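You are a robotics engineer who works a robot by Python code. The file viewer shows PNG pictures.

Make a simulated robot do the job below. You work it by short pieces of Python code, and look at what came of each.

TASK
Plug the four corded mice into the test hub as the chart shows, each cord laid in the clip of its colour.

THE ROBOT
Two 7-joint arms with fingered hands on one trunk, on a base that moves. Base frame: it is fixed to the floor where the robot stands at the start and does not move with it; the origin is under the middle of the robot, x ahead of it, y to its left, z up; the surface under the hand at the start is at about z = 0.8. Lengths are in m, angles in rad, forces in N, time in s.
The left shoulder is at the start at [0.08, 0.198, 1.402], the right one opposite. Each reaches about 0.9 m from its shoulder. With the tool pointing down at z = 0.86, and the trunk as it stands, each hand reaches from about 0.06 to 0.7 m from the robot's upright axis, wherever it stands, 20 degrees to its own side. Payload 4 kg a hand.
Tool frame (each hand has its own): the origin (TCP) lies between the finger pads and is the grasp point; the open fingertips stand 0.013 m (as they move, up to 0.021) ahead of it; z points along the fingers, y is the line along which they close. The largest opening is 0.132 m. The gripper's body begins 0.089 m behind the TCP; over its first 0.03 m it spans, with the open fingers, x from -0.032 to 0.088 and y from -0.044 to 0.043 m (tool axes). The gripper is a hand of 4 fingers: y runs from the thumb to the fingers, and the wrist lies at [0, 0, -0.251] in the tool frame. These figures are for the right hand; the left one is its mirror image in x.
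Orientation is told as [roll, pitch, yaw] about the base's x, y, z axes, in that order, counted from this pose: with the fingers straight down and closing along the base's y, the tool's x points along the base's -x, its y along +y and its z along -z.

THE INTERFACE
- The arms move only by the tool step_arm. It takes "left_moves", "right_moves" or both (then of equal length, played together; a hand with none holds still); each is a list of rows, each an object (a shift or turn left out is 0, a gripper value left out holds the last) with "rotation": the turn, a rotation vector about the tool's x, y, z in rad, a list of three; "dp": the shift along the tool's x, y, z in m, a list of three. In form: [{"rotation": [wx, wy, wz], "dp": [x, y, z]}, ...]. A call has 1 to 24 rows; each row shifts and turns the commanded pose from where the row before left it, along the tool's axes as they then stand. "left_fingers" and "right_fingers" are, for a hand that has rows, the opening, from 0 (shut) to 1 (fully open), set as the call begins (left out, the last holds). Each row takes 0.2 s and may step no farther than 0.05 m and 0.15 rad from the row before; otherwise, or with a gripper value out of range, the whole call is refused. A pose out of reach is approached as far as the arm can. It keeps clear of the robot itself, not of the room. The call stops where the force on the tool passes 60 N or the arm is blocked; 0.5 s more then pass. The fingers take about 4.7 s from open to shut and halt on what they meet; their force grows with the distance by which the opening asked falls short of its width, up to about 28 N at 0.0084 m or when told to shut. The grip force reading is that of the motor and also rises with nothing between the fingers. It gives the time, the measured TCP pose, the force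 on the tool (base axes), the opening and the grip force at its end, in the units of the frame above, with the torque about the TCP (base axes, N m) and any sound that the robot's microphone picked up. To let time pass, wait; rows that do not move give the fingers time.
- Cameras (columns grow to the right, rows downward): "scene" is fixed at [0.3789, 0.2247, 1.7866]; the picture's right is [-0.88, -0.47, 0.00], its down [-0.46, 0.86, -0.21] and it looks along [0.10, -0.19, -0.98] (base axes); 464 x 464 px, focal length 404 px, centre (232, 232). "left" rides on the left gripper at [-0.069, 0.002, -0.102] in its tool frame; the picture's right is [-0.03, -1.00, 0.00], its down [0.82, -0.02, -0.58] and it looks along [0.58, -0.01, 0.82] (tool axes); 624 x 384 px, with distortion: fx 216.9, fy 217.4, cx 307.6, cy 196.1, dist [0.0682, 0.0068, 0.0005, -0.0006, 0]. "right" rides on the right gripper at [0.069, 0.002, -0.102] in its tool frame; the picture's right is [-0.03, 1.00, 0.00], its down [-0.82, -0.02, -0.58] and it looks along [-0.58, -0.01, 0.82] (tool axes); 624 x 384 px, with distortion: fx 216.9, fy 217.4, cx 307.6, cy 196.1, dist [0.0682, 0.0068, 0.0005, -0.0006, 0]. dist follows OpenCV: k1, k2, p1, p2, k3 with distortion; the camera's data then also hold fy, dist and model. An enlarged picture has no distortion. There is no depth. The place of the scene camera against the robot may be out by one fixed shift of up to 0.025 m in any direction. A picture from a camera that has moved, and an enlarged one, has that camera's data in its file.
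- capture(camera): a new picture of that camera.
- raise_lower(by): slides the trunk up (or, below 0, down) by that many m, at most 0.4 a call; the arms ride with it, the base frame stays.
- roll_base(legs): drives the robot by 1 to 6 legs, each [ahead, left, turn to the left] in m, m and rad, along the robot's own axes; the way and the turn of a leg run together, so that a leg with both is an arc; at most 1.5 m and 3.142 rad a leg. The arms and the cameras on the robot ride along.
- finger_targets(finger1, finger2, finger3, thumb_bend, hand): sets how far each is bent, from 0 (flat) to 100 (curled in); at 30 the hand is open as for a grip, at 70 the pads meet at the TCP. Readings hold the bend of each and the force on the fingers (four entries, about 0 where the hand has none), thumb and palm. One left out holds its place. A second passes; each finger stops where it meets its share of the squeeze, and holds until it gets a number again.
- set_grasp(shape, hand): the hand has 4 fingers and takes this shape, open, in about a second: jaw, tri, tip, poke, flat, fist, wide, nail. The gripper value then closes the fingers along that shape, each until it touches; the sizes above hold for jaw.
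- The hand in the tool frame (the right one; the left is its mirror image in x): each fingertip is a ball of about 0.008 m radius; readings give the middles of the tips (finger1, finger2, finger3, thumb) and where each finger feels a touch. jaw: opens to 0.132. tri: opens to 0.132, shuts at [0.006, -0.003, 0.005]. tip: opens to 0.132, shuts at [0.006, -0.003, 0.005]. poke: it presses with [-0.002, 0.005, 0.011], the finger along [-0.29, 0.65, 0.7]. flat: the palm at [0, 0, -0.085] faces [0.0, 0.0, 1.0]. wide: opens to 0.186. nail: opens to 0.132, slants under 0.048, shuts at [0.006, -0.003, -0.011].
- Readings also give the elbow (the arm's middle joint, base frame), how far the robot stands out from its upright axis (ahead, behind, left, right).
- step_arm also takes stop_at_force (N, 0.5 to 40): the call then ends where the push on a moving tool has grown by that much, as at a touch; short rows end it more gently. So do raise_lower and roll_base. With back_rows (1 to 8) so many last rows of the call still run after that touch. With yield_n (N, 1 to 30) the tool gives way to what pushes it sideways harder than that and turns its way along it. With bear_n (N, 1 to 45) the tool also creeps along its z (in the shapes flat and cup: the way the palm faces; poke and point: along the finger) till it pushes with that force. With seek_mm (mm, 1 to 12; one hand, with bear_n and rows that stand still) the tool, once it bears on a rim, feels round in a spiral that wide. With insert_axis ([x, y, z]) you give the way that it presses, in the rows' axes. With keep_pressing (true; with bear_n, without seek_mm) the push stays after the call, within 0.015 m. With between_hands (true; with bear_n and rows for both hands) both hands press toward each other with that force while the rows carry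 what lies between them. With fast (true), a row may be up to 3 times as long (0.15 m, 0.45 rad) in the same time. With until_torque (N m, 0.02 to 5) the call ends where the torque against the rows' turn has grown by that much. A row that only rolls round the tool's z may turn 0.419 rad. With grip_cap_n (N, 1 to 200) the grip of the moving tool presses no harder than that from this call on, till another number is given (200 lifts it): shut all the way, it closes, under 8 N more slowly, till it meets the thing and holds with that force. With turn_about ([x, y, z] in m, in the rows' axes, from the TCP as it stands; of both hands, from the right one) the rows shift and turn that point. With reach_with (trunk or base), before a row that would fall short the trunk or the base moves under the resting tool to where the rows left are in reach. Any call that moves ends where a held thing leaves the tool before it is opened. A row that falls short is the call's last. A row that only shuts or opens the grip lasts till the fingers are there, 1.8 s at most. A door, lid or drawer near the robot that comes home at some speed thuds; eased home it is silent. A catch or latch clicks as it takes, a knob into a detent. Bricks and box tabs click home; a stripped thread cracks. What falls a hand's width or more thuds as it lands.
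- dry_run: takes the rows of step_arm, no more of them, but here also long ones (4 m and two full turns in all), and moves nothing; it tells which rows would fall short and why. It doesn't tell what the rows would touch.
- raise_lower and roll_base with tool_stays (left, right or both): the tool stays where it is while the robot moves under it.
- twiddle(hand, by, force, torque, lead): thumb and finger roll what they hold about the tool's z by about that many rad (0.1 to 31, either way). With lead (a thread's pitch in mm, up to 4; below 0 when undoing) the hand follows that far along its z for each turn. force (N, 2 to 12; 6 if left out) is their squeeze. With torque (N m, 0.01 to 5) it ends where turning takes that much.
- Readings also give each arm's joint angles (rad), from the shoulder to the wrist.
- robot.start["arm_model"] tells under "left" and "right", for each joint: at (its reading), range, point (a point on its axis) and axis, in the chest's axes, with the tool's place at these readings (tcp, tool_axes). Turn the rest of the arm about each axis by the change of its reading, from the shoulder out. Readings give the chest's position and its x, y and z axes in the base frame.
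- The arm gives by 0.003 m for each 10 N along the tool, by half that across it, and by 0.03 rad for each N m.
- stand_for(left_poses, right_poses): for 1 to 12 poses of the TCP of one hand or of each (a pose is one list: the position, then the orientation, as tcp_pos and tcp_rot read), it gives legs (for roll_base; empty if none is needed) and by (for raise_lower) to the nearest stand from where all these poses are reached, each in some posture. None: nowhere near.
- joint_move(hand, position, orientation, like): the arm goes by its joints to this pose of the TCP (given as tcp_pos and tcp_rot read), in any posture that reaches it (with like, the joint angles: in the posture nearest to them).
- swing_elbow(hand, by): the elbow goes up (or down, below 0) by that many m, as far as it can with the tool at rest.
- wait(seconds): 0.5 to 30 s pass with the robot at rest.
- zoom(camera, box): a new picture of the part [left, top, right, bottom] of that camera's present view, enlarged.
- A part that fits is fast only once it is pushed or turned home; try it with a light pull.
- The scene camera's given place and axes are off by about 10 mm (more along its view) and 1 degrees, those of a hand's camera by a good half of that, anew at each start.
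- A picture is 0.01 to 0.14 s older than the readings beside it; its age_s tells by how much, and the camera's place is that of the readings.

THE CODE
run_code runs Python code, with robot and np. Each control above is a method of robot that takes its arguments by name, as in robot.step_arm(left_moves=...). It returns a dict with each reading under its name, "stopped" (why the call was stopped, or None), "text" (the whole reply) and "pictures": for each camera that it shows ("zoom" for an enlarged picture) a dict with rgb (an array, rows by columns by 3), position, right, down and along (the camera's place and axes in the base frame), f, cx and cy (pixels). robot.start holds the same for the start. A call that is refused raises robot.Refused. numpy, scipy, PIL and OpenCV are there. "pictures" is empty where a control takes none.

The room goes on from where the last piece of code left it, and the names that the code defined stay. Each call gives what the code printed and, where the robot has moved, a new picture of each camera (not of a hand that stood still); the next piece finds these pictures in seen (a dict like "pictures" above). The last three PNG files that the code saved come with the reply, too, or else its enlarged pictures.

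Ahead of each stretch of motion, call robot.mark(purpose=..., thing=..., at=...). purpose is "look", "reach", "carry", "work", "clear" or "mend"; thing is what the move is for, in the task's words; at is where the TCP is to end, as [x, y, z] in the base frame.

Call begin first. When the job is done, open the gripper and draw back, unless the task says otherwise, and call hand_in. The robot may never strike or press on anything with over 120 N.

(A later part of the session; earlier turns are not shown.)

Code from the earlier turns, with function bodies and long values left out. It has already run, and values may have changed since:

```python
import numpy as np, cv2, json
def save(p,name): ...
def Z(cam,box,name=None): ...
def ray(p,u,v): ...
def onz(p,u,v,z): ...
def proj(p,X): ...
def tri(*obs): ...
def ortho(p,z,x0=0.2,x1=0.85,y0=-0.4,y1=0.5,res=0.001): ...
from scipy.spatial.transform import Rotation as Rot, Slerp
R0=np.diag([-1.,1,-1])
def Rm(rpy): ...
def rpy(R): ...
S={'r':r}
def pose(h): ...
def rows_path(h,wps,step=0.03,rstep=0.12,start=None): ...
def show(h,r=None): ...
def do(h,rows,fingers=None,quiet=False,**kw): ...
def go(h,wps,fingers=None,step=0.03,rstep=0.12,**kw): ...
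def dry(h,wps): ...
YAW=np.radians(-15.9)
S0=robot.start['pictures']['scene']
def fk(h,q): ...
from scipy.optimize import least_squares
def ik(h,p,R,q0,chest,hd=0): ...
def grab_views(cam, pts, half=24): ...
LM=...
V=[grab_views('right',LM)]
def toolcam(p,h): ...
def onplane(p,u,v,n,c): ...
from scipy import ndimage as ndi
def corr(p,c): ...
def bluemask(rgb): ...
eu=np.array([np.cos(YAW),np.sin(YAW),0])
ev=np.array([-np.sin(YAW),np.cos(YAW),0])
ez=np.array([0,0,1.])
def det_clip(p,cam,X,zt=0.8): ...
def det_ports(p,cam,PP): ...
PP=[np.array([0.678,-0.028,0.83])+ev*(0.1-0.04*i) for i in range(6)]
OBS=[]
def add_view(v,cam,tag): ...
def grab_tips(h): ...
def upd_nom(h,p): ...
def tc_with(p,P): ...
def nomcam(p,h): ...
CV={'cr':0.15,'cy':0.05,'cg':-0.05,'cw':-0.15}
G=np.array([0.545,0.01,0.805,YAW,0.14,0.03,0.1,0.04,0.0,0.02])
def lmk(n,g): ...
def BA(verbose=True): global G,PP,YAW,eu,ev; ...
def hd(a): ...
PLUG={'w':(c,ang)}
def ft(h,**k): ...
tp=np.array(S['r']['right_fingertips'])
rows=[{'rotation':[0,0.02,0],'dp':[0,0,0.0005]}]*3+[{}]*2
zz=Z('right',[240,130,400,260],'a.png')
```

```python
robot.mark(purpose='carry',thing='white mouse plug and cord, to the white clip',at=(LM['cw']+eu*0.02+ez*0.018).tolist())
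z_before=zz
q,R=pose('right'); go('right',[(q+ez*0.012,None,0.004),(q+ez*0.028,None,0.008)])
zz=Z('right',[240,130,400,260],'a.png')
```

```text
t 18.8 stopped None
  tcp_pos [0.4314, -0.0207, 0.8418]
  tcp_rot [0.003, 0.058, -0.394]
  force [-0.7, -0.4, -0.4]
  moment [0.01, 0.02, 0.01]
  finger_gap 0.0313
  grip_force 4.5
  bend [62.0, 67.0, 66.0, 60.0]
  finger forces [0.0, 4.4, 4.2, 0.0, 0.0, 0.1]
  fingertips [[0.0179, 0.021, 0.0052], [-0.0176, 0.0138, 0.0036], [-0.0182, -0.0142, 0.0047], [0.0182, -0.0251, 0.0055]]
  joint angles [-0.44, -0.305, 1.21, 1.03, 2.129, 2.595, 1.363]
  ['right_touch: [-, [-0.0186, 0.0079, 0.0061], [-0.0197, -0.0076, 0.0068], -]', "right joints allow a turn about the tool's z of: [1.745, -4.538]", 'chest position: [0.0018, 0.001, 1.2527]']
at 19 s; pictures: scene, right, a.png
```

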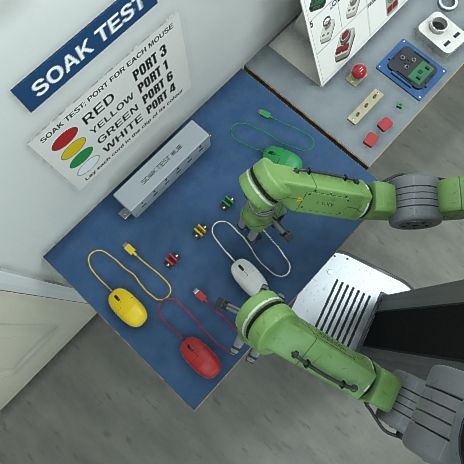

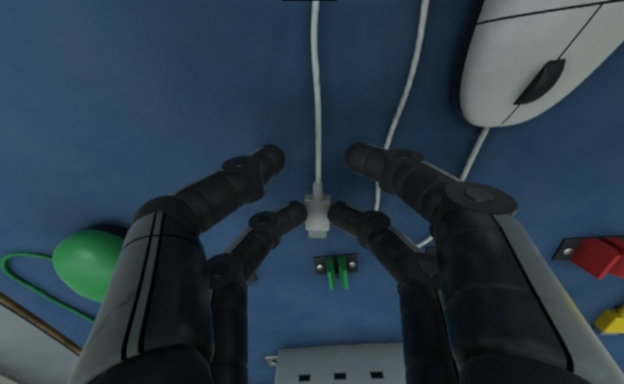

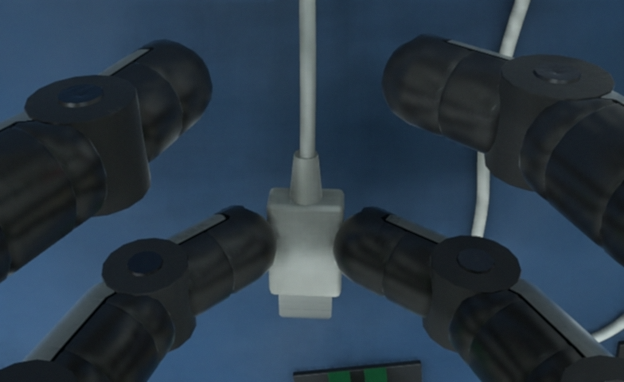

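```python
def W(u,v,z): return np.array([G[0],G[1],0])+eu*u+ev*v+ez*z
def UV(X): d=np.array(X)-np.r_[G[:2],0]; return np.array([d@eu,d@ev,d[2]])
def topview(name='top.png',u0=-0.28,u1=0.2,v0=-0.36,v1=0.40,res=0.0006,z=0.802):
    us=np.arange(u1,u0,-res); vs=np.arange(v1,v0,-res); U,Vv=np.meshgrid(us,vs,indexing='ij')
    P=np.r_[G[:2],z]+U.reshape(-1,1)*eu+Vv.reshape(-1,1)*ev
    full=proj(corr(S0,'scene'),P); out=np.zeros(U.shape+(3,),np.uint8)
    x0,y0=np.maximum(full.min(0).astype(int)-2,0); x1,y1=np.minimum(full.max(0).astype(int)+2,464)
    for x in range(x0,x1,110):
        for y in range(y0,y1,110):
            xx=min(x,464-116); yy=min(y,464-116)
            m=((full[:,0]>=xx+1)&(full[:,0]<xx+115)&(full[:,1]>=yy+1)&(full[:,1]<yy+115)).reshape(U.shape)
            if not m.any(): continue
            p=corr(Z('scene',[int(xx),int(yy),int(xx+116),int(yy+116)]),'scene'); uv=proj(p,P).astype(np.float32)-0.5
            im=cv2.remap(p['rgb'],uv[:,0].reshape(U.shape),uv[:,1].reshape(U.shape),cv2.INTER_LINEAR); out[m]=im[m]
    for u in np.arange(-0.3,0.25,0.05):
        y=int((u1-u)/res); cv2.line(out,(0,y),(8,y),(255,255,255)); cv2.putText(out,'%.2f'%u,(10,y+4),0,0.35,(255,255,255))
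    for v in np.arange(-0.4,0.45,0.05):
        x=int((v1-v)/res); cv2.line(out,(x,0),(x,8),(255,255,255)); cv2.putText(out,'%.2f'%v,(x-14,20),0,0.35,(255,255,255))
    if name: save(out,name)
    return out
def mark_pts(p,cam,pts,col=(255,0,255),im=None):
    im=p['rgb'].copy() if im is None else im
    for u,v in proj(corr(p,cam),np.array(pts)): cv2.circle(im,(int(round((u-.5)*8)),int(round((v-.5)*8))),12,col,-1,cv2.LINE_AA,3)
    return im
def clip_pts(k): return [W(u,CV[k]+v,z) for u in(-0.012,0.012) for v,z in((0.02,0.8),(-0.02,0.8),(0.0053,0.817),(-0.0053,0.817))]
PLB=[266,176,370,240]
ref_w=Z('right',PLB)
RH=Rm([0,0.057,YAW])
print(UV(pose('right')[0]))
go('right',[(W(-0.075,-0.115,0.846),Rm([0,0.057,YAW-0.3]),0.02),(W(-0.04,-0.145,0.846),Rm([0,0.057,YAW-0.2]),0.018),(W(0.0155,-0.151,0.838),Rm([0,0.057,YAW-0.05]),0.014)])
zz=Z('right',[240,120,400,260],'a.png')
save(mark_pts(zz,'right',clip_pts('cw')),'a.png')
topview('b.png');
```

```text
[-0.1013 -0.0561  0.8418]
t 22.3 stopped None
  tcp_pos [0.5171, -0.1391, 0.8372]
  tcp_rot [-0.007, 0.061, -0.329]
  force [0.1, -0.1, -1.0]
  moment [-0.02, -0.01, 0.01]
  finger_gap 0.0313
  grip_force 4.3
  bend [62.0, 67.0, 66.0, 60.0]
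  finger forces [0.0, 4.4, 4.2, 0.1, 0.1, 0.0]
  fingertips [[0.0179, 0.021, 0.0052], [-0.0176, 0.0138, 0.0036], [-0.0182, -0.0142, 0.0047], [0.0182, -0.0251, 0.0055]]
  joint angles [-0.12, -0.073, 1.119, 0.826, 2.182, 2.498, 1.045]
  ['right_touch: [-, [-0.0193, 0.0082, 0.0063], [-0.0192, -0.0084, 0.0069], -]', "right joints allow a turn about the tool's z of: [2.269, -4.189]", 'chest position: [0.0014, 0.0001, 1.2523]']
at 22 s; pictures: scene, right, a.png, b.png
```

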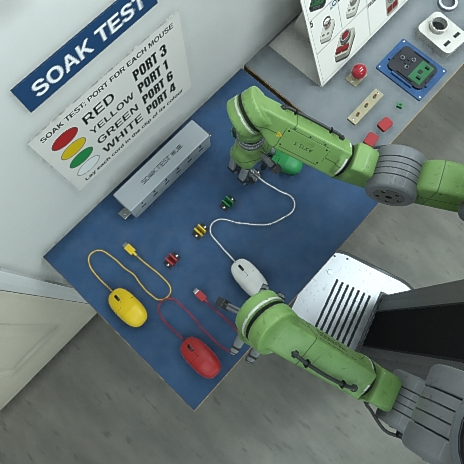

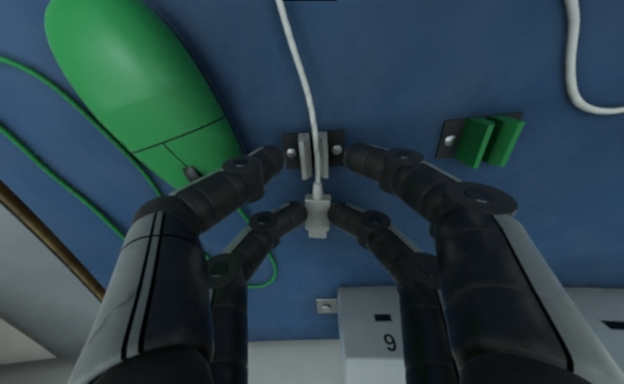

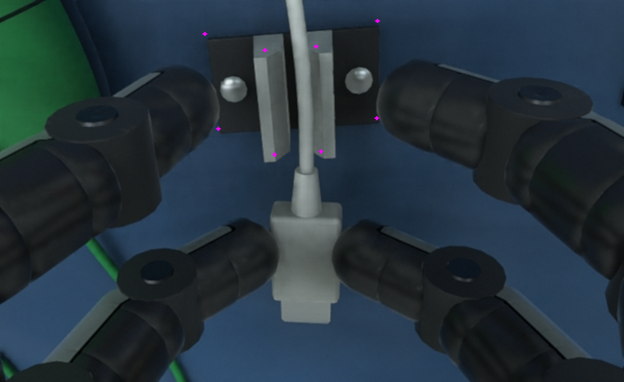

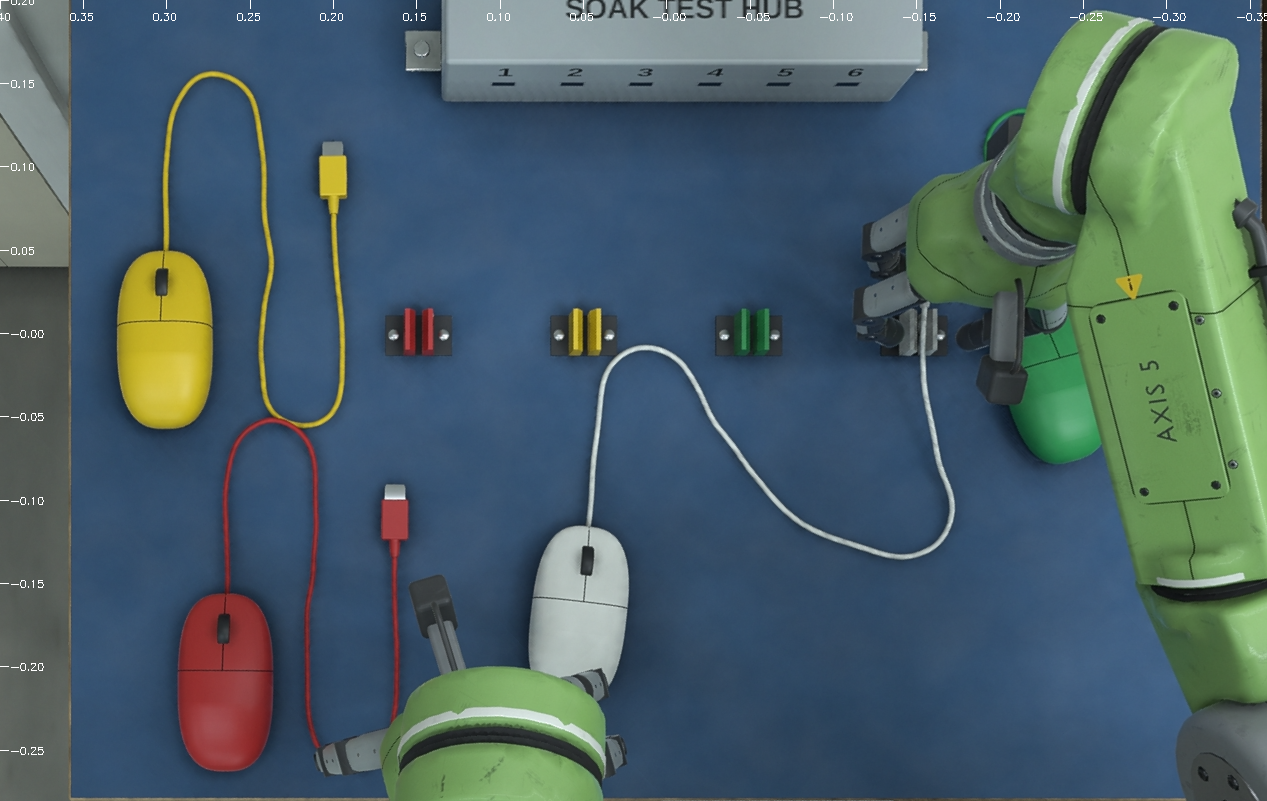

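```python
pc=corr(zz,'right')
sc=[UV(onz(pc,*uv,0.8025)) for uv in [(233,89),(359,80)]]; print(sc)
cd=[UV(onz(pc,*uv,z)) for uv,z in [((306,170),0.827),((304,110),0.825),((301,60),0.823)]]; print(cd)
dv=np.mean(sc,0)[1]-np.mean(cd,0)[1]; print(dv)
V.append(grab_views('right',LM)); add_view(V[-1],'right','r5')
q,R=pose('right')
robot.mark(purpose='work',thing='white cord, into the white clip',at=[q[0],q[1],0.817])
t1=q+ev*dv+eu*0.001; t1[2]=0.828; t2=t1.copy(); t2[2]=0.8165
go('right',[(t1,None,0.005),(t2,None,0.002)],stop_at_force=2.5)
zz=Z('right',[240,120,400,260],'a.png')
```

```text
[array([ 0.0009, -0.1647,  0.8025]), array([ 0.0009, -0.1346,  0.8025])]
[array([ 0.0113, -0.1483,  0.827 ]), array([-0.0015, -0.1479,  0.825 ]), array([-0.0112, -0.1479,  0.823 ])]
-0.0015957149768755508
r5 ['p6']
t 24.3 stopped None
  tcp_pos [0.5171, -0.1448, 0.8157]
  tcp_rot [-0.007, 0.061, -0.329]
  force [0.4, 1.1, 0.4]
  moment [-0.01, 0.02, 0.01]
  finger_gap 0.0313
  grip_force 4.9
  bend [62.0, 67.0, 66.0, 60.0]
  finger forces [0.1, 5.0, 4.5, 0.1, 0.0, 0.0]
  fingertips [[0.0179, 0.021, 0.0052], [-0.0176, 0.0138, 0.0036], [-0.0182, -0.0142, 0.0047], [0.0182, -0.0251, 0.0055]]
  joint angles [-0.112, -0.058, 1.042, 0.853, 2.232, 2.429, 1.087]
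  ['right_touch: [-, [-0.0176, 0.0083, 0.0052], [-0.0191, -0.0077, 0.0064], -]', "right joints allow a turn about the tool's z of: [2.269, -4.363]", 'chest position: [0.0013, 0.0002, 1.2524]']
at 24 s; pictures: scene, right, a.png
```

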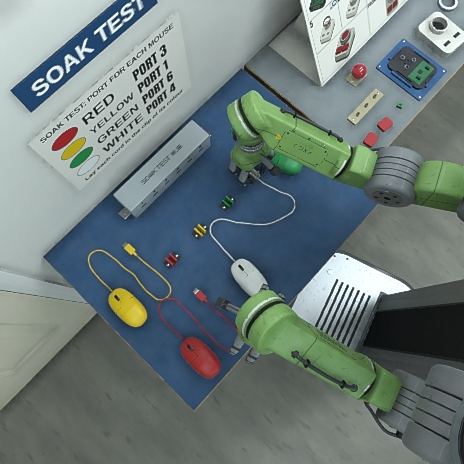

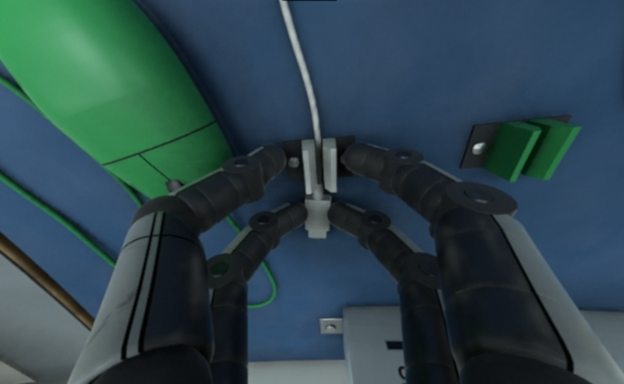

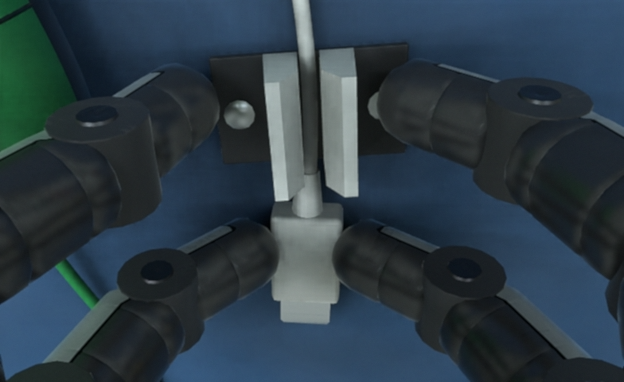

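```python
robot.mark(purpose='carry',thing='white mouse plug, to port 4',at=W(0.107,-0.02,0.84).tolist())
PIT=0.057
def RR(dy,p=None): return Rm([0,PIT if p is None else p,YAW+dy])
go('right',[(W(0.04,-0.15,0.818),RR(0.05),0.008),(W(0.058,-0.138,0.818),RR(0.35),0.008),(W(0.069,-0.11,0.818),RR(0.55),0.008)],stop_at_force=3)
zz=Z('right',PLB); save(np.vstack([ref_w['rgb'],zz['rgb']]),'a.png')
topview('b.png',u0=-0.2,u1=0.17,v0=-0.3,v1=0.15);
```

```text
t 27.8 stopped None
  tcp_pos [0.5821, -0.1166, 0.8179]
  tcp_rot [-0.007, 0.057, 0.277]
  force [0.0, 0.1, -0.6]
  moment [-0.02, -0.01, 0.0]
  finger_gap 0.0313
  grip_force 3.9
  bend [62.0, 67.0, 66.0, 60.0]
  finger forces [0.1, 4.3, 4.1, 0.1, 0.0, 0.0]
  fingertips [[0.0179, 0.021, 0.0052], [-0.0176, 0.0138, 0.0036], [-0.0182, -0.0142, 0.0047], [0.0182, -0.0251, 0.0055]]
  joint angles [-0.168, 0.272, 0.873, 0.583, 2.332, 2.234, 0.658]
  ['right_touch: [-, [-0.017, 0.0082, 0.006], [-0.0182, -0.0077, 0.0068], -]', "right joints allow a turn about the tool's z of: [2.443, -3.84]", 'chest position: [0.0013, 0.001, 1.2571]']
at 28 s; pictures: scene, right, a.png, b.png
```

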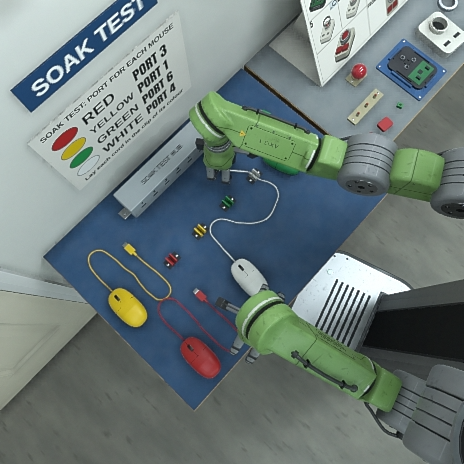

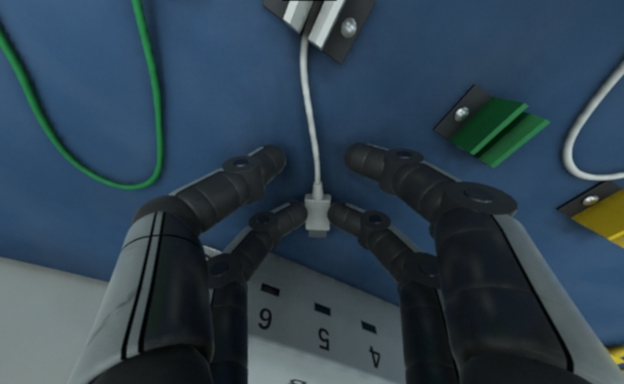

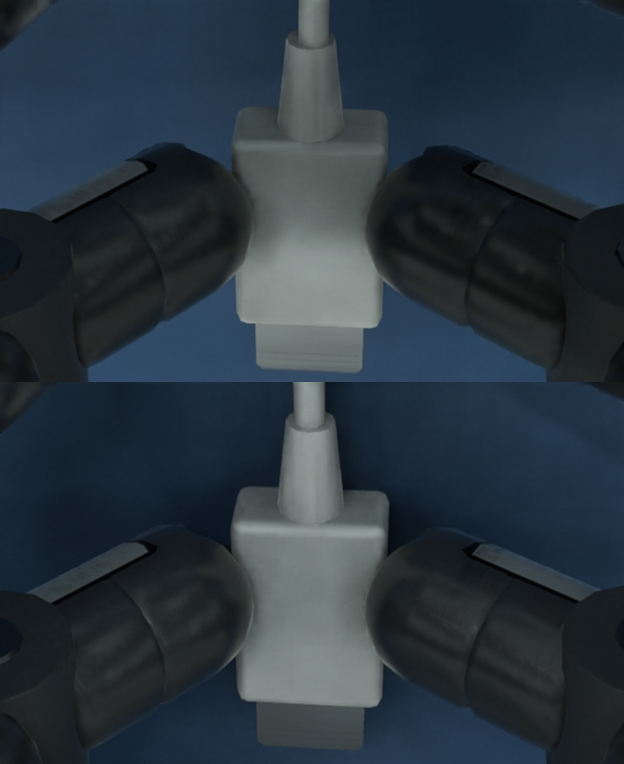

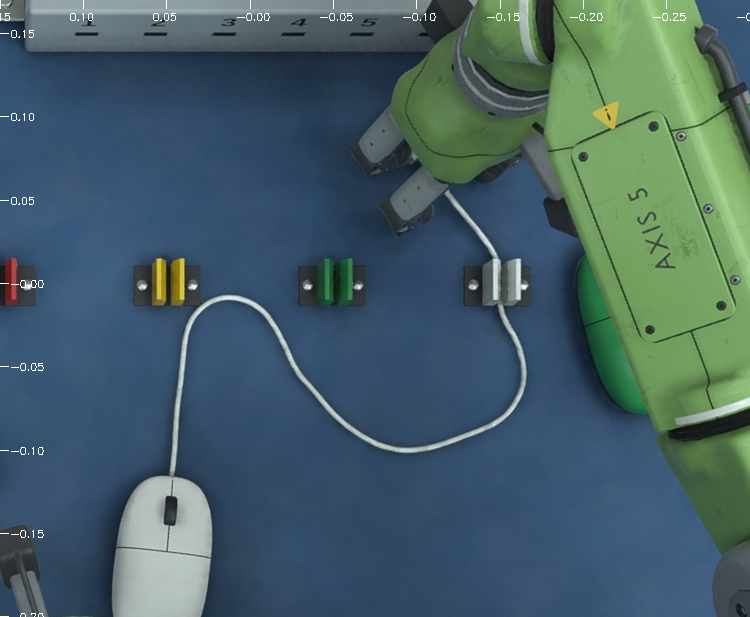

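```python
V.append(grab_views('right',LM)); add_view(V[-1],'right','r6')
wps=[(W(0.074,-0.075,0.818),RR(0.6),0.008),(W(0.078,-0.04,0.822),RR(0.4),0.008),(W(0.086,-0.02,0.838),RR(0.0),0.006)]
tx=robot.dry_run(right_moves=rows_path('right',[w[:2] for w in wps]+[(W(0.112,-0.02,0.84),None)],4,6))['text']; print(tx)
if 'fall short' not in tx:
    go('right',wps,stop_at_force=3)
    zz=Z('right',PLB); save(np.vstack([zz['rgb'],Z('right',[266,215,370,279])['rgb']]),'a.png')
    topview('b.png',u0=-0.2,u1=0.17,v0=-0.3,v1=0.15);
```

```text
r6 ['p4', 'p6', 'p5']
every row is in reach
right fingertips at the last pose, as now bent (base frame): [[0.632, -0.02, 0.838], [0.665, -0.037, 0.837], [0.658, -0.063, 0.835], [0.62, -0.064, 0.837]]
t 32.1 stopped None
  tcp_pos [0.6195, -0.0363, 0.8377]
  tcp_rot [0.005, 0.061, -0.275]
  force [0.2, -1.2, -0.1]
  moment [0.0, 0.01, 0.04]
  finger_gap 0.0313
  grip_force 4.4
  bend [62.0, 68.0, 66.0, 60.0]
  finger forces [0.0, 4.2, 4.7, 0.1, 0.0, 0.0]
  fingertips [[0.0179, 0.021, 0.0052], [-0.0176, 0.0138, 0.0036], [-0.0182, -0.0142, 0.0047], [0.0182, -0.0251, 0.0055]]
  joint angles [-0.274, 0.623, 0.534, 0.552, 2.412, 2.185, 1.356]
  ['right_touch: [-, [-0.019, 0.0076, 0.0056], [-0.0171, -0.0088, 0.0072], -]', "right joints allow a turn about the tool's z of: [1.745, -4.363]", 'chest position: [0.0014, 0.0011, 1.2571]']
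at 32 s; pictures: scene, right, a.png, b.png
```

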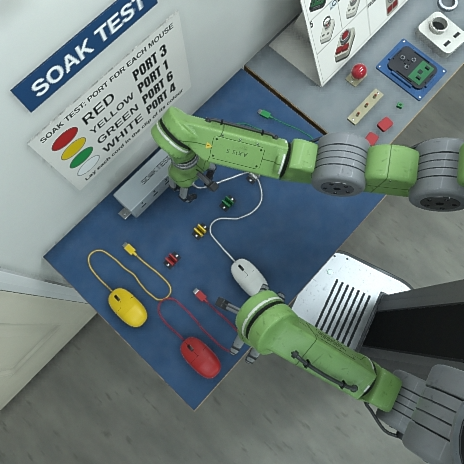

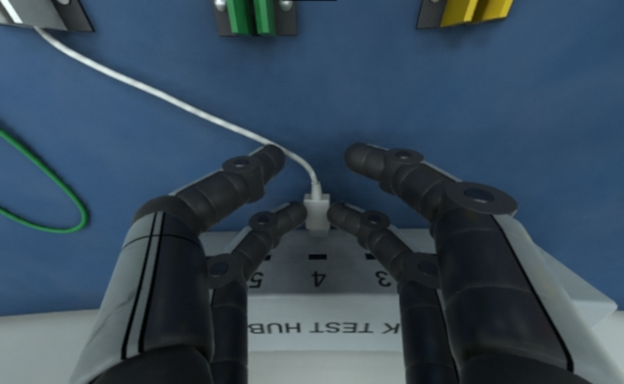

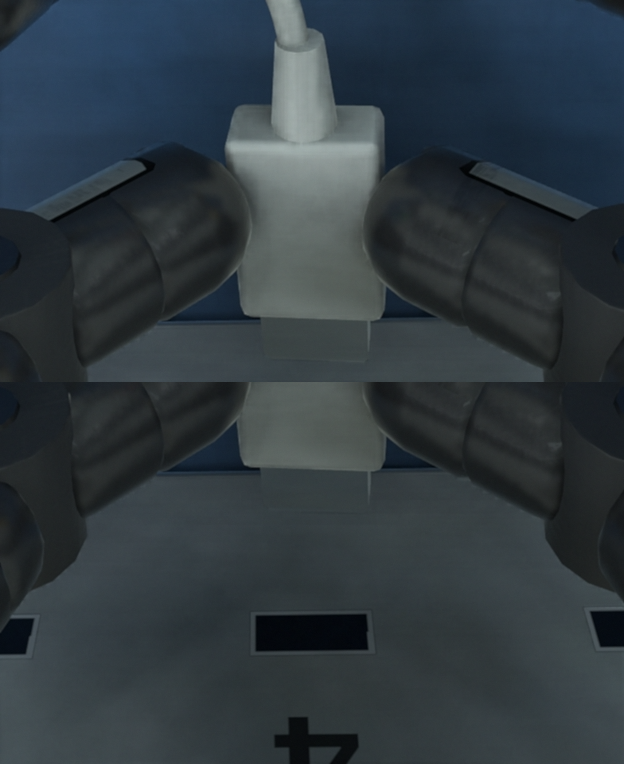

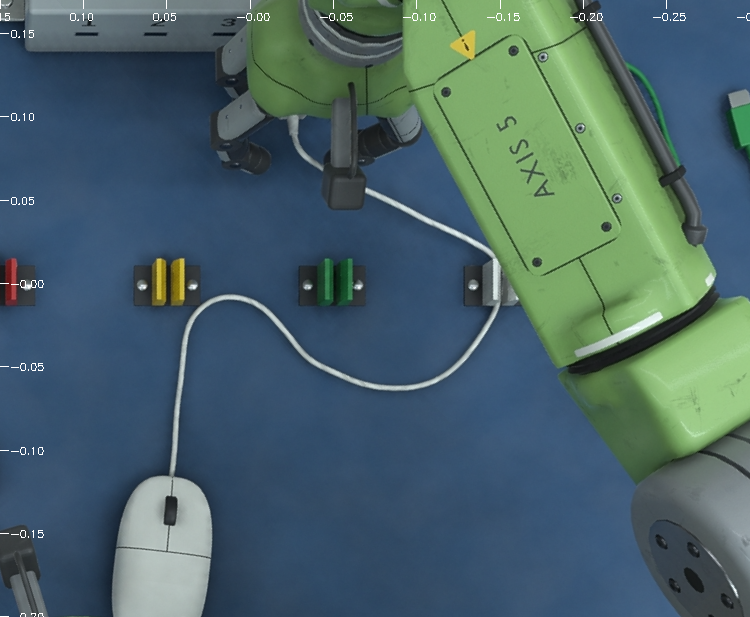

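```python
def plug_model(pc,c,Rp,dims):
    L,Wd,H,rr,ML,MW,MH=dims; cam=Rp.T@(pc['position']-c); out=[]
    def edge(a,b,n,o,r,tag):
        a,b,o=map(np.array,(a,b,o)); t=(b-a)/np.linalg.norm(b-a)
        for s in np.linspace(0,1,n):
            P=a+(b-a)*s; nn=np.cross(t,P-cam); nn/=np.linalg.norm(nn); nn*=np.sign(nn@o)
            rad=r if np.isscalar(r) else r[0]+(r[1]-r[0])*s
            out.append((P+rad*nn,nn,tag))
    l,w,h=L/2-rr,Wd/2-rr,H/2-rr
    for s in(1,-1):
        edge([-l+.0003,s*w,h],[-l+.0018,s*w,h],3,[0,s,0],rr,'sr')
        edge([l-.0035,s*w,h],[l-.0005,s*w,h],4,[0,s,0],rr,'sf')
        edge([-l,s*w,-h+.001],[-l,s*w,h-.001],4,[0,s,0],rr,'sv')
        edge([-l,s*.0042,-h],[-l,s*.0065,-h],4,[-1,0,-1],rr,'rb')
        edge([L/2+.004,s*MW/2,MH/2],[L/2+ML-.0025,s*MW/2,MH/2],4,[0,s,0],0,'ms')
        edge([-L/2-.009,0,0],[-L/2-.004,0,0],5,[0,s,0],(0.00248,0.00298),'rel')
    edge([l,-.006,h],[l,.006,h],9,[1,0,1],rr,'ft')
    edge([L/2+ML,-.004,MH/2-.0006],[L/2+ML,.004,MH/2-.0006],7,[1,0,1],0,'mf')
    P=np.array([o[0] for o in out])@Rp.T+c; N=np.array([o[1] for o in out])@Rp.T
    return P,N,[o[2] for o in out]
DIM=[0.024,0.016,0.008,0.0012,0.009,0.012,0.0045]
BIAS={}
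def fit_plug(p,cam,c0,e0,name=None,fix=None,rng=(12,7,4,3)):
    pc=corr(p,cam); im=cv2.GaussianBlur(p['rgb'].astype(np.float32),(0,0),1.0); x=np.r_[c0,e0]; x0=x.copy()
    def mod(x):
        P,N,tg=plug_model(pc,x[:3],Rot.from_euler('xyz',x[3:]).as_matrix(),DIM)
        return P+N*np.array([BIAS.get(t,0) for t in tg])[:,None],N,tg
    for rg in rng:
        P,N,tg=mod(x); uv=proj(pc,P); n=proj(pc,P+N*1e-4)-uv; sc=np.linalg.norm(n,axis=1)/1e-4; n/=np.linalg.norm(n,axis=1)[:,None]
        ss=np.arange(-rg,rg+.01,0.25); tg_uv=[];wt=[]
        for a,b in zip(uv,n):
            t=np.array([-b[1],b[0]]); pts=a[None,None]+ss[:,None,None]*b+np.arange(-3,4)[None,:,None]*t-0.5
            pr=cv2.remap(im,pts[...,0].astype(np.float32),pts[...,1].astype(np.float32),cv2.INTER_CUBIC,borderMode=cv2.BORDER_REPLICATE).mean(1)
            g=np.linalg.norm(ndi.gaussian_filter1d(pr,2,axis=0,order=1),axis=1)*4; i=np.argmax(g); tg_uv.append(a+ss[i]*b); wt.append(min(1,g[i]/3))
        tg_uv=np.array(tg_uv);wt=np.array(wt)
        sig=np.array([.005,.005,.003,.1,.2,.2]) if fix is None else np.array(fix)
        f=lambda x: np.r_[((proj(pc,mod(x)[0])-tg_uv)*n).sum(1)*wt/0.6,(x-x0)/sig]
        s=least_squares(f,x,loss='cauchy' if rg<8 else 'soft_l1',x_scale=[.001]*3+[.05]*3); x=s.x
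    res=((tg_uv-proj(pc,mod(x)[0]))*n).sum(1)
    vis=np.clip(p['rgb'].astype(float)*1.4,0,255).astype(np.uint8)
    for u,v in proj(pc,mod(x)[0]): cv2.circle(vis,(int((u-.5)*8),int((v-.5)*8)),8,(255,0,255),-1,cv2.LINE_AA,3)
    if name: save(vis,name)
    return x,{t:round(float(np.median((res/sc)[np.array(tg)==t]))*1000,2) for t in sorted(set(tg))},vis
x,rs,v1=fit_plug(V[3]['pw'],'right',np.r_[PLUG['w'][0][:2],0.804],[0,0,PLUG['w'][1]],fix=[.005,.005,.003,.002,.002,.2]); print(x,rs)
x,rs,v2=fit_plug(z_before,'right',np.r_[PLUG['w'][0][:2],0.804],[0,0,PLUG['w'][1]],fix=[.005,.005,.003,.002,.002,.2]); print(x,rs)
x,rs,_=fit_plug(z_before,'right',x[:3],x[3:]); print(x,rs)
q,R=pose('right')
x,rs,v3=fit_plug(zz,'right',q+R@[-0.0215,0,0.0095],[0,0.03,YAW+0.04]); print(UV(x[:3]),x[3:]-[0,0,YAW],rs)
save(np.vstack([np.hstack([v1,v2]),np.hstack([v3,v3])]),'a.png')
```

```text
[ 0.4489 -0.0263  0.8046 -0.0001  0.0008 -0.3951] {'ft': -0.03, 'mf': -0.31, 'ms': 0.08, 'rb': -0.03, 'rel': 0.09, 'sf': 0.0, 'sr': 0.04, 'sv': 0.04}
[ 0.4479 -0.0272  0.8063  0.0001  0.0002 -0.3955] {'ft': 0.06, 'mf': -0.51, 'ms': -0.0, 'rb': 0.03, 'rel': 0.1, 'sf': -0.01, 'sr': -0.01, 'sv': -0.01}
[ 0.4477 -0.0271  0.8064  0.0006  0.0463 -0.3944] {'ft': 0.37, 'mf': -0.06, 'ms': 0.06, 'rb': 0.02, 'rel': 0.1, 'sf': 0.0, 'sr': -0.1, 'sv': -0.04}
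[ 0.1038 -0.0206  0.8307] [0.1155 0.1112 0.0504] {'ft': 0.2, 'mf': -0.14, 'ms': 0.04, 'rb': 0.01, 'rel': -0.0, 'sf': -0.01, 'sr': 0.04, 'sv': -0.14}
at 32 s; pictures: a.png
```

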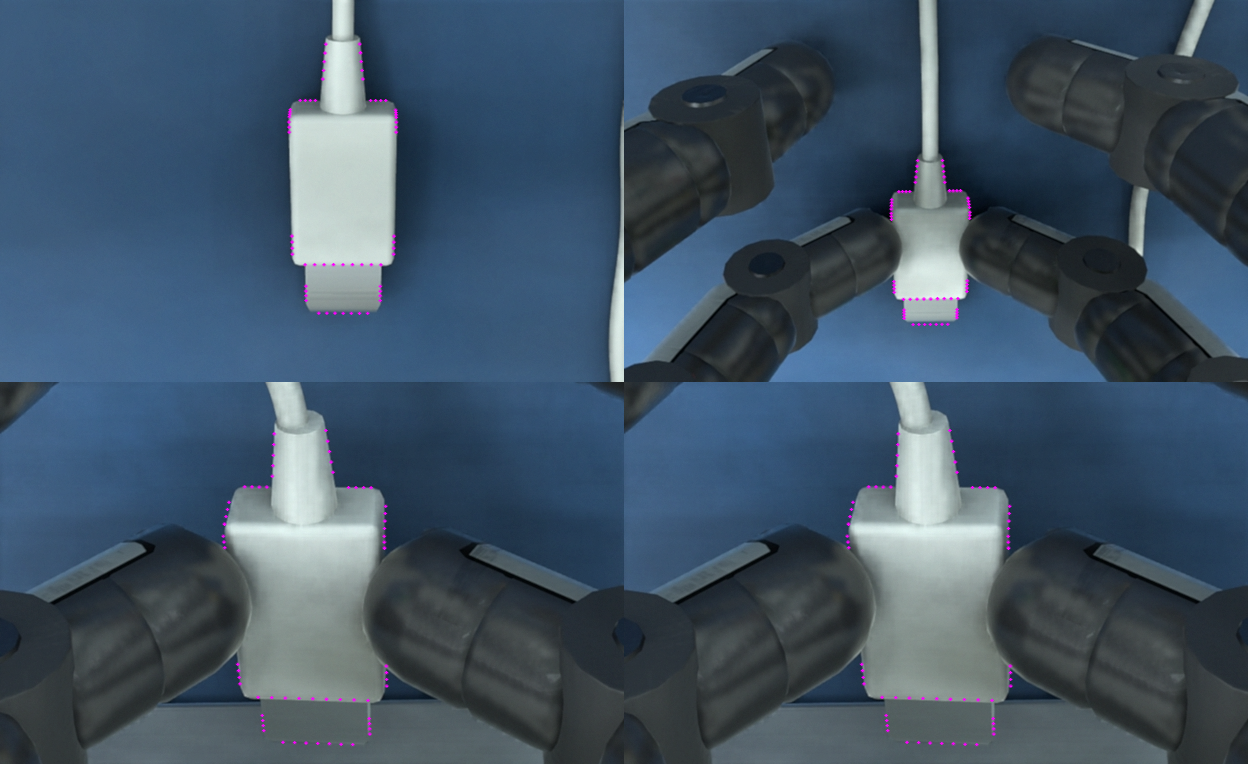

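```python
BIAS.update({'mf':-0.0005})
def port_view(h,k):
    p=robot.capture(camera=h)['pictures'][h]; u,v=proj(corr(p,h),PP[k-1])[0]
    return Z(h,[int(u-78),int(v-48),int(u+78),int(v+48)])
pv=port_view(h='right',k=4); d=det_ports(pv,'right',PP); print(d)
for i,c in d.items(): OBS.append(('right','r7',pv,'p%d'%(i+1),c))
BA()
def port_here(pv,h,k):
    d=det_ports(pv,h,PP); pc=corr(pv,h)
    f=lambda t: np.r_[np.concatenate([(proj(pc,PP[i]+t)[0]-c)/0.4 for i,c in d.items()]),t/0.001]
    t=least_squares(f,np.zeros(3),x_scale=1e-3).x; print('ports seen',[i+1 for i in d],'shift',np.array([t@eu,t@ev,t[2]])); return PP[k-1]+t
x,rs,v2=fit_plug(z_before,'right',np.r_[PLUG['w'][0][:2],0.804],[0,0,PLUG['w'][1]]); print(x,rs)
print('cam z before',corr(z_before,'right')['position'])
for nm,p in (('before',z_before),('ref',ref_w),('now',zz)):
    t=nomcam(p,'right'); t2=dict(t); 
    for k in('position','right','down','along'): t2[k]=R0@t[k]
    x,rs,_=fit_plug(t2,'right',[0.0215,0,-0.0095],[0,-0.05,0]); print(nm,x,rs)
q,R=pose('right')
x,rs,v3=fit_plug(zz,'right',q+R@[-0.0215,0,0.0095],[0.05,0.03,YAW+0.04]); print(UV(x[:3]),x[3:]-[0,0,YAW],rs)
Pt=port_here(pv,'right',4); print(UV(Pt))
save(np.clip(pv['rgb']*2.0,0,255).astype(np.uint8),'a.png')
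```

```text
{np.int64(3): (np.float64(312.37268518518516), np.float64(212.41261574074073))}
G [ 0.5461  0.005   0.8    -0.2774  0.1393  0.0315  0.0995  0.0401 -0.0001
  0.0196] 
sd [0.0006 0.0004 0.0004 0.0024 0.0004 0.0005 0.0002 0.0001 0.0001 0.0001]
{'right': array([-0.0052,  0.0005,  0.0026,  0.0084, -0.0086, -0.0037]), 'left': array([-0., -0., -0.,  0., -0., -0.]), 'scene': array([ 0.0011, -0.0002,  0.0088,  0.0182, -0.0012,  0.0172])} rad 0.008006751954374974
sd cal [0.0003 0.0003 0.0004 0.0023 0.0018 0.0018 0.005  0.005  0.005  0.01
 0.01   0.01  ]
rms [np.float64(0.39), np.float64(0.35), np.float64(0.59)]
{'r0': array([-0.0001, -0.0001, -0.0003, -0.0003, -0.0008, -0.0005]), 'r1': array([-0.    ,  0.0001,  0.0007, -0.001 , -0.0018,  0.0002]), 'r2': array([ 0.0002,  0.    , -0.0008, -0.0012,  0.0022,  0.0001]), 'r3': array([-0.0001,  0.0009,  0.0006,  0.0011, -0.0001,  0.0003]), 'r4': array([-0.    , -0.0002,  0.0001,  0.0017, -0.0004, -0.0004]), 'r5': array([ 0.0002,  0.0001, -0.0001, -0.0006,  0.0007, -0.0002]), 'r6': array([-0.0001,  0.    , -0.0003, -0.0006,  0.    ,  0.0004]), 'r7': array([ 0.0001, -0.0008,  0.0001,  0.0014,  0.0003, -0.0001])}
[ 0.4478 -0.0271  0.8067  0.0031  0.0109 -0.3955] {'ft': 0.11, 'mf': -0.05, 'ms': 0.0, 'rb': 0.05, 'rel': 0.09, 'sf': -0.06, 'sr': -0.06, 'sv': -0.05}
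cam z before [0.3705 0.0017 0.9188]
before [ 0.0212  0.     -0.0079  0.002  -0.0436  0.0003] {'ft': 0.11, 'mf': -0.05, 'ms': 0.01, 'rb': 0.05, 'rel': 0.09, 'sf': -0.05, 'sr': -0.06, 'sv': -0.04}
ref [ 0.0215 -0.     -0.0094  0.0772 -0.0493 -0.0027] {'ft': 0.14, 'mf': -0.03, 'ms': 0.03, 'rb': 0.01, 'rel': 0.06, 'sf': 0.01, 'sr': -0.05, 'sv': -0.04}
now [ 0.02   -0.     -0.0083  0.1148  0.0125  0.049 ] {'ft': 0.02, 'mf': -0.09, 'ms': 0.01, 'rb': 0.01, 'rel': -0.0, 'sf': -0.0, 'sr': -0.0, 'sv': -0.11}
[ 0.1023 -0.0205  0.8303] [0.1252 0.0729 0.0508] {'ft': 0.0, 'mf': -0.08, 'ms': 0.01, 'rb': 0.01, 'rel': -0.0, 'sf': -0.0, 'sr': -0.0, 'sv': -0.12}
ports seen [np.int64(4)] shift [ 0.0007 -0.0002  0.0008]
[ 0.14   -0.0204  0.8323]
at 32 s; pictures: a.png
```

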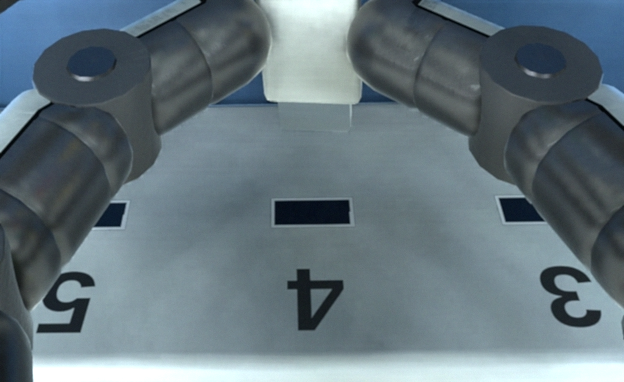

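```python
def port_fit(h,k,name=None):
    # edge fit of the visible dark port rectangles -> port k's place in this view
    pv=port_view(h,k); pc=corr(pv,h); g=cv2.GaussianBlur(pv['rgb'].astype(np.float32).mean(2),(0,0),0.7)
    d=det_ports(pv,h,PP); t=np.zeros(3)
    if d:
        f=lambda t: np.r_[np.concatenate([(proj(pc,PP[i]+t)[0]-c)/0.4 for i,c in d.items()]),t/0.001]
        t=least_squares(f,t,x_scale=1e-3).x
    x=np.r_[t,0.00665,0.0029,0,0]
    items=[(i,s,a,'v') for i in range(6) for s in(1,-1) for a in(-.5,0,.5)]+[(i,s,a,'h') for i in range(6) for s in(1,-1) for a in(-.8,-.4,0,.4,.8)]
    def mod(x):
        Rr=Rot.from_rotvec(eu*x[5]+ez*x[6]).as_matrix()
        P=np.array([PP[i]-PP[k-1]+(ev*s*x[3]+ez*a*x[4] if o=='v' else ev*a*x[3]+ez*s*x[4]) for i,s,a,o in items])
        return P@Rr.T+PP[k-1]+x[:3],np.array([ev*s if o=='v' else ez*s for i,s,a,o in items])
    for rg in(4,2.5):
        P,N=mod(x); uv=proj(pc,P); n=proj(pc,P+N*1e-4)-uv; n/=np.linalg.norm(n,axis=1)[:,None]; ss=np.arange(-rg,rg+.01,.25); T=[];w=[]
        for a,b in zip(uv,n):
            pts=(a+ss[:,None]*b-0.5).astype(np.float32)[None]
            pr=cv2.remap(g,pts[...,0],pts[...,1],cv2.INTER_CUBIC)[0]; gr=np.gradient(pr)*4; i=np.argmax(gr)
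            T.append(a+ss[i]*b); w.append(float(gr[i]>8 and 0<i<len(ss)-1 and 6<a[0]<618 and 6<a[1]<376))
        T=np.array(T);w=np.array(w)
        f=lambda x: np.r_[((proj(pc,mod(x)[0])-T)*n).sum(1)*w/0.4,x[:3]/0.002,(x[3:5]-[0.00665,0.0029])/0.0002,x[5:]/0.004]
        x=least_squares(f,x,loss='cauchy',x_scale=1e-3).x
    print('port edges',{i+1:int(sum(ww for it,ww in zip(items,w) if it[0]==i)) for i in range(6)},'size',x[3:5]*2,'port',UV(PP[k-1]+x[:3]))
    return PP[k-1]+x[:3],pv
INH={}
def plug_now(h,name=None):
    q,R=pose(h); c,Rp=INH.get(h,(np.array([-0.021 if h=='right' else 0.021,0,0.0085]),R0 if h=='right' else np.diag([1.,-1,-1])))
    p=robot.capture(camera=h)['pictures'][h]; u,v=proj(corr(p,h),q+R@c)[0]
    p=Z(h,[int(u-52),int(v-32),int(u+52),int(v+32)])
    # tool pose as the camera's data imply it
    n=nomcam(p,h); Rt=np.stack([p['right'],p['down'],p['along']],1)@np.stack([n['right'],n['down'],n['along']],1).T; qt=p['position']-Rt@n['position']
    x,rs,vis=fit_plug(p,h,qt+Rt@c,Rot.from_matrix(Rt@Rp).as_euler('xyz'),name)
    Rw=Rot.from_euler('xyz',x[3:]).as_matrix(); INH[h]=(Rt.T@(x[:3]-qt),Rt.T@Rw)
    print('plug',UV(x[:3]),'rpy',x[3:]-[0,0,YAW],'tip',UV(x[:3]+Rw[:,0]*0.021),'in hand',INH[h][0],'res',max(abs(v) for v in rs.values()))
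    return x[:3],Rw,vis
def aim(h,k,gap):
    c,Rw,vis=plug_now(h); Pt,pv=port_fit(h,k); q,R=pose(h)
    save(np.vstack([vis,np.clip(pv['rgb']*1.6,0,255).astype(np.uint8)]),'a.png')
    dR=Rot.from_euler('z',YAW).as_matrix()@Rw.T; tipt=INH[h][0]+INH[h][1][:,0]*0.021
    e=Pt-(c+Rw[:,0]*0.021); print('port - tip (u,v,z)',np.array([e@eu,e@ev,e[2]]))
    Q=dR@R; return q+R@tipt+e-eu*gap-Q@tipt,Q,e
tq,Q,e=aim('right',4,0.003); print(UV(tq),rpy(Q))
go('right',[(tq,Q,0.004),(tq,Q)],rstep=0.04,stop_at_force=3)
tq,Q,e=aim('right',4,0.0)
```

```text
plug [ 0.1024 -0.0204  0.8302] rpy [0.1256 0.0708 0.0508] tip [ 0.1233 -0.0194  0.8287] in hand [-0.0201 -0.      0.0084] res 0.1
port edges {1: 0, 2: 0, 3: 8, 4: 16, 5: 6, 6: 0} size [0.0132 0.0055] port [ 0.139  -0.0205  0.8332]
port - tip (u,v,z) [ 0.0157 -0.0011  0.0045]
[ 0.0939 -0.0176  0.8391] [-0.117  -0.0156 -0.3241]
t 33.5 stopped None
  tcp_pos [0.6316, -0.0394, 0.8407]
  tcp_rot [-0.115, -0.017, -0.324]
  force [0.3, -0.5, 0.2]
  moment [0.02, -0.01, 0.01]
  finger_gap 0.0313
  grip_force 4.0
  bend [62.0, 68.0, 66.0, 60.0]
  finger forces [0.0, 4.3, 4.4, 0.0, 0.0, 0.1]
  fingertips [[0.0179, 0.021, 0.0052], [-0.0176, 0.0138, 0.0036], [-0.0182, -0.0142, 0.0047], [0.0182, -0.0251, 0.0055]]
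  joint angles [-0.326, 0.707, 0.464, 0.504, 2.295, 2.143, 1.466]
  ['right_touch: [-, [-0.0194, 0.0074, 0.0059], [-0.0179, -0.0087, 0.0073], -]', "right joints allow a turn about the tool's z of: [1.571, -4.538]", 'chest position: [0.0014, 0.0011, 1.2571]']
plug [ 0.114  -0.0201  0.8329] rpy [ 0.0036 -0.0226 -0.0086] tip [ 0.135  -0.0202  0.8334] in hand [-0.0204 -0.0001  0.0086] res 0.09
port edges {1: 0, 2: 0, 3: 0, 4: 11, 5: 0, 6: 0} size [0.0134 0.0057] port [ 0.139  -0.0193  0.8313]
port - tip (u,v,z) [ 0.004   0.0009 -0.002 ]
at 34 s; pictures: scene, right, a.png
```

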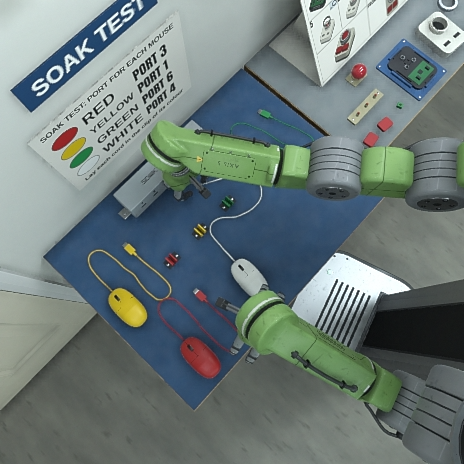

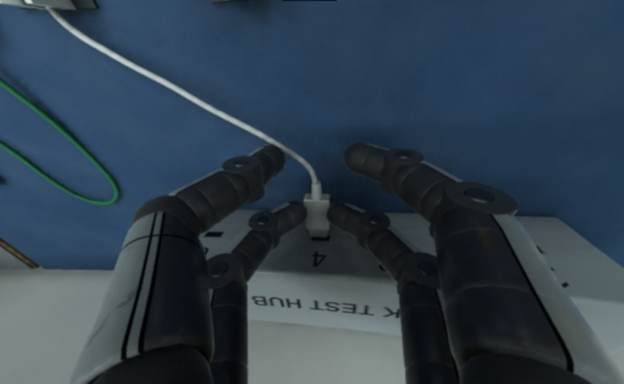

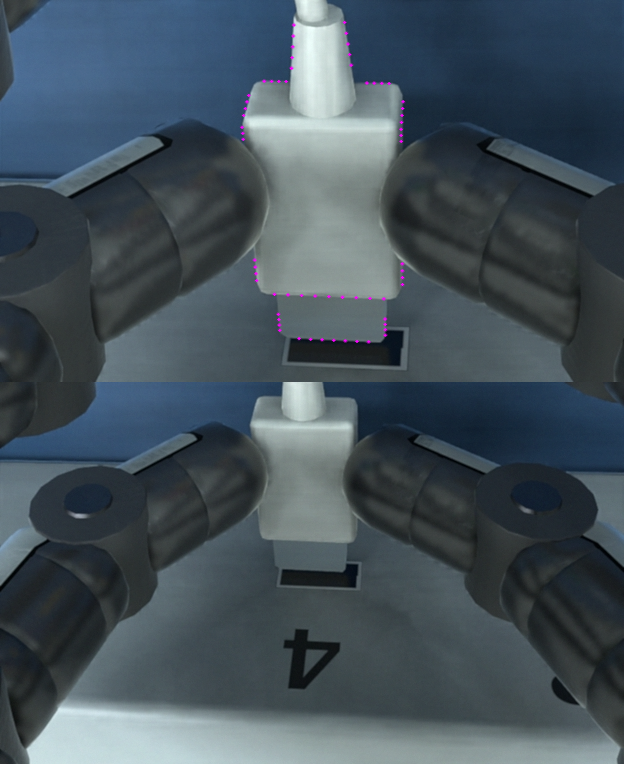

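```python
def port_fit(h,k,name=None):
    full=robot.capture(camera=h)['pictures'][h]; pvs={}
    for i in range(6):
        u,v=proj(corr(full,h),PP[i])[0]
        if 55<u<569 and 35<v<349: pvs[i]=Z(h,[int(u-52),int(v-32),int(u+52),int(v+32)])
    pcs={i:corr(p,h) for i,p in pvs.items()}; gs={i:cv2.GaussianBlur(p['rgb'].astype(np.float32).mean(2),(0,0),0.8) for i,p in pvs.items()}
    items=[(i,s,a,'v') for i in pvs for s in(1,-1) for a in(-.7,-.35,0,.35,.7)]+[(i,s,a,'h') for i in pvs for s in(1,-1) for a in(-.85,-.6,-.3,0,.3,.6,.85)]
    idx=np.array([it[0] for it in items]); N=np.array([ev*s if o=='v' else ez*s for i,s,a,o in items])
    A=np.array([(s,a) if o=='v' else (a,s) for i,s,a,o in items]); B=np.array([PP[i]-PP[k-1] for i in idx])
    def mod(x): return (B+A[:,:1]*x[3]*ev+A[:,1:]*x[4]*ez)@Rot.from_rotvec(eu*x[5]+ez*x[6]).as_matrix().T+PP[k-1]+x[:3]
    def pj(P):
        uv=np.zeros((len(P),2))
        for i in pvs: uv[idx==i]=proj(pcs[i],P[idx==i])
        return uv
    def smp(uv):
        o=np.zeros(len(uv))
        for i in pvs: o[idx==i]=ndi.map_coordinates(gs[i],[uv[idx==i,1]-.5,uv[idx==i,0]-.5],order=1)
        return o
    x=np.r_[0,0,0,0.0066,0.00285,0,0]; best=None
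    for dv_ in np.arange(-.004,.0041,.0003):
        for dz in np.arange(-.005,.0051,.0003):
            xx=x.copy(); xx[:3]=ev*dv_+(ez+eu)*dz/2; P=mod(xx); sc=np.clip(smp(pj(P+N*.0003))-smp(pj(P-N*.0004)),-40,40).sum()
            if best is None or sc>best[0]: best=(sc,xx)
    x=best[1]
    for rg in(7,4,2.5):
        P=mod(x); uv=pj(P); n=pj(P+N*1e-4)-uv; n/=np.linalg.norm(n,axis=1)[:,None]; ss=np.arange(-rg,rg+.01,.25)
        pr=np.array([smp(uv+s*n) for s in ss]); gr=np.gradient(pr,axis=0)*4; j=gr.argmax(0); T=uv+ss[j][:,None]*n
        w=((gr.max(0)>7)&(j>0)&(j<len(ss)-1)).astype(float)
        f=lambda x: np.r_[((pj(mod(x))-T)*n).sum(1)*w/0.6,x[:3]/0.002,(x[3:5]-[0.0066,0.00285])/0.0001,x[5:]/0.003]
        x=least_squares(f,x,loss='cauchy',x_scale=1e-3).x
    print('port edges',{i+1:int(w[idx==i].sum()) for i in pvs},'size',x[3:5]*2,'port',UV(PP[k-1]+x[:3]),x[5:])
    tiles=[]; uv=pj(mod(x))
    for i in pvs:
        im=np.clip(pvs[i]['rgb']*1.6,0,255).astype(np.uint8)
        for (u,v),ww in zip(uv[idx==i],w[idx==i]): cv2.circle(im,(int((u-.5)*8),int((v-.5)*8)),8,(0,255,0) if ww else (255,0,0),-1,cv2.LINE_AA,3)
        tiles.append(im[130:250,208:416])
    while len(tiles)<6: tiles.append(tiles[0]*0)
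    return PP[k-1]+x[:3],np.vstack([np.hstack(tiles[:3]),np.hstack(tiles[3:])])
def aim(h,k,gap):
    c,Rw,vis=plug_now(h); Pt,pv=port_fit(h,k); q,R=pose(h)
    save(np.vstack([vis,pv]),'a.png')
    dR=Rot.from_euler('z',YAW).as_matrix()@Rw.T; tipt=INH[h][0]+INH[h][1][:,0]*0.021
    e=Pt-(c+Rw[:,0]*0.021); print('port - tip (u,v,z)',np.array([e@eu,e@ev,e[2]]))
    Q=dR@R; return q+R@tipt+e-eu*gap-Q@tipt,Q,e
G[7]=0.04; PP=[lmk('p%d'%i,G) for i in range(1,7)]
tq,Q,e=aim('right',4,0.0)
```

```text
plug [ 0.114  -0.0201  0.8329] rpy [ 0.0041 -0.0224 -0.0084] tip [ 0.135  -0.0202  0.8334] in hand [-0.0204 -0.0001  0.0086] res 0.08
port edges {1: 1, 2: 0, 3: 0, 4: 16, 5: 0, 6: 21} size [0.0132 0.0056] port [ 0.1382 -0.0193  0.8321] [-0.001  -0.0035]
port - tip (u,v,z) [ 0.0032  0.001  -0.0013]
at 34 s; pictures: a.png
```

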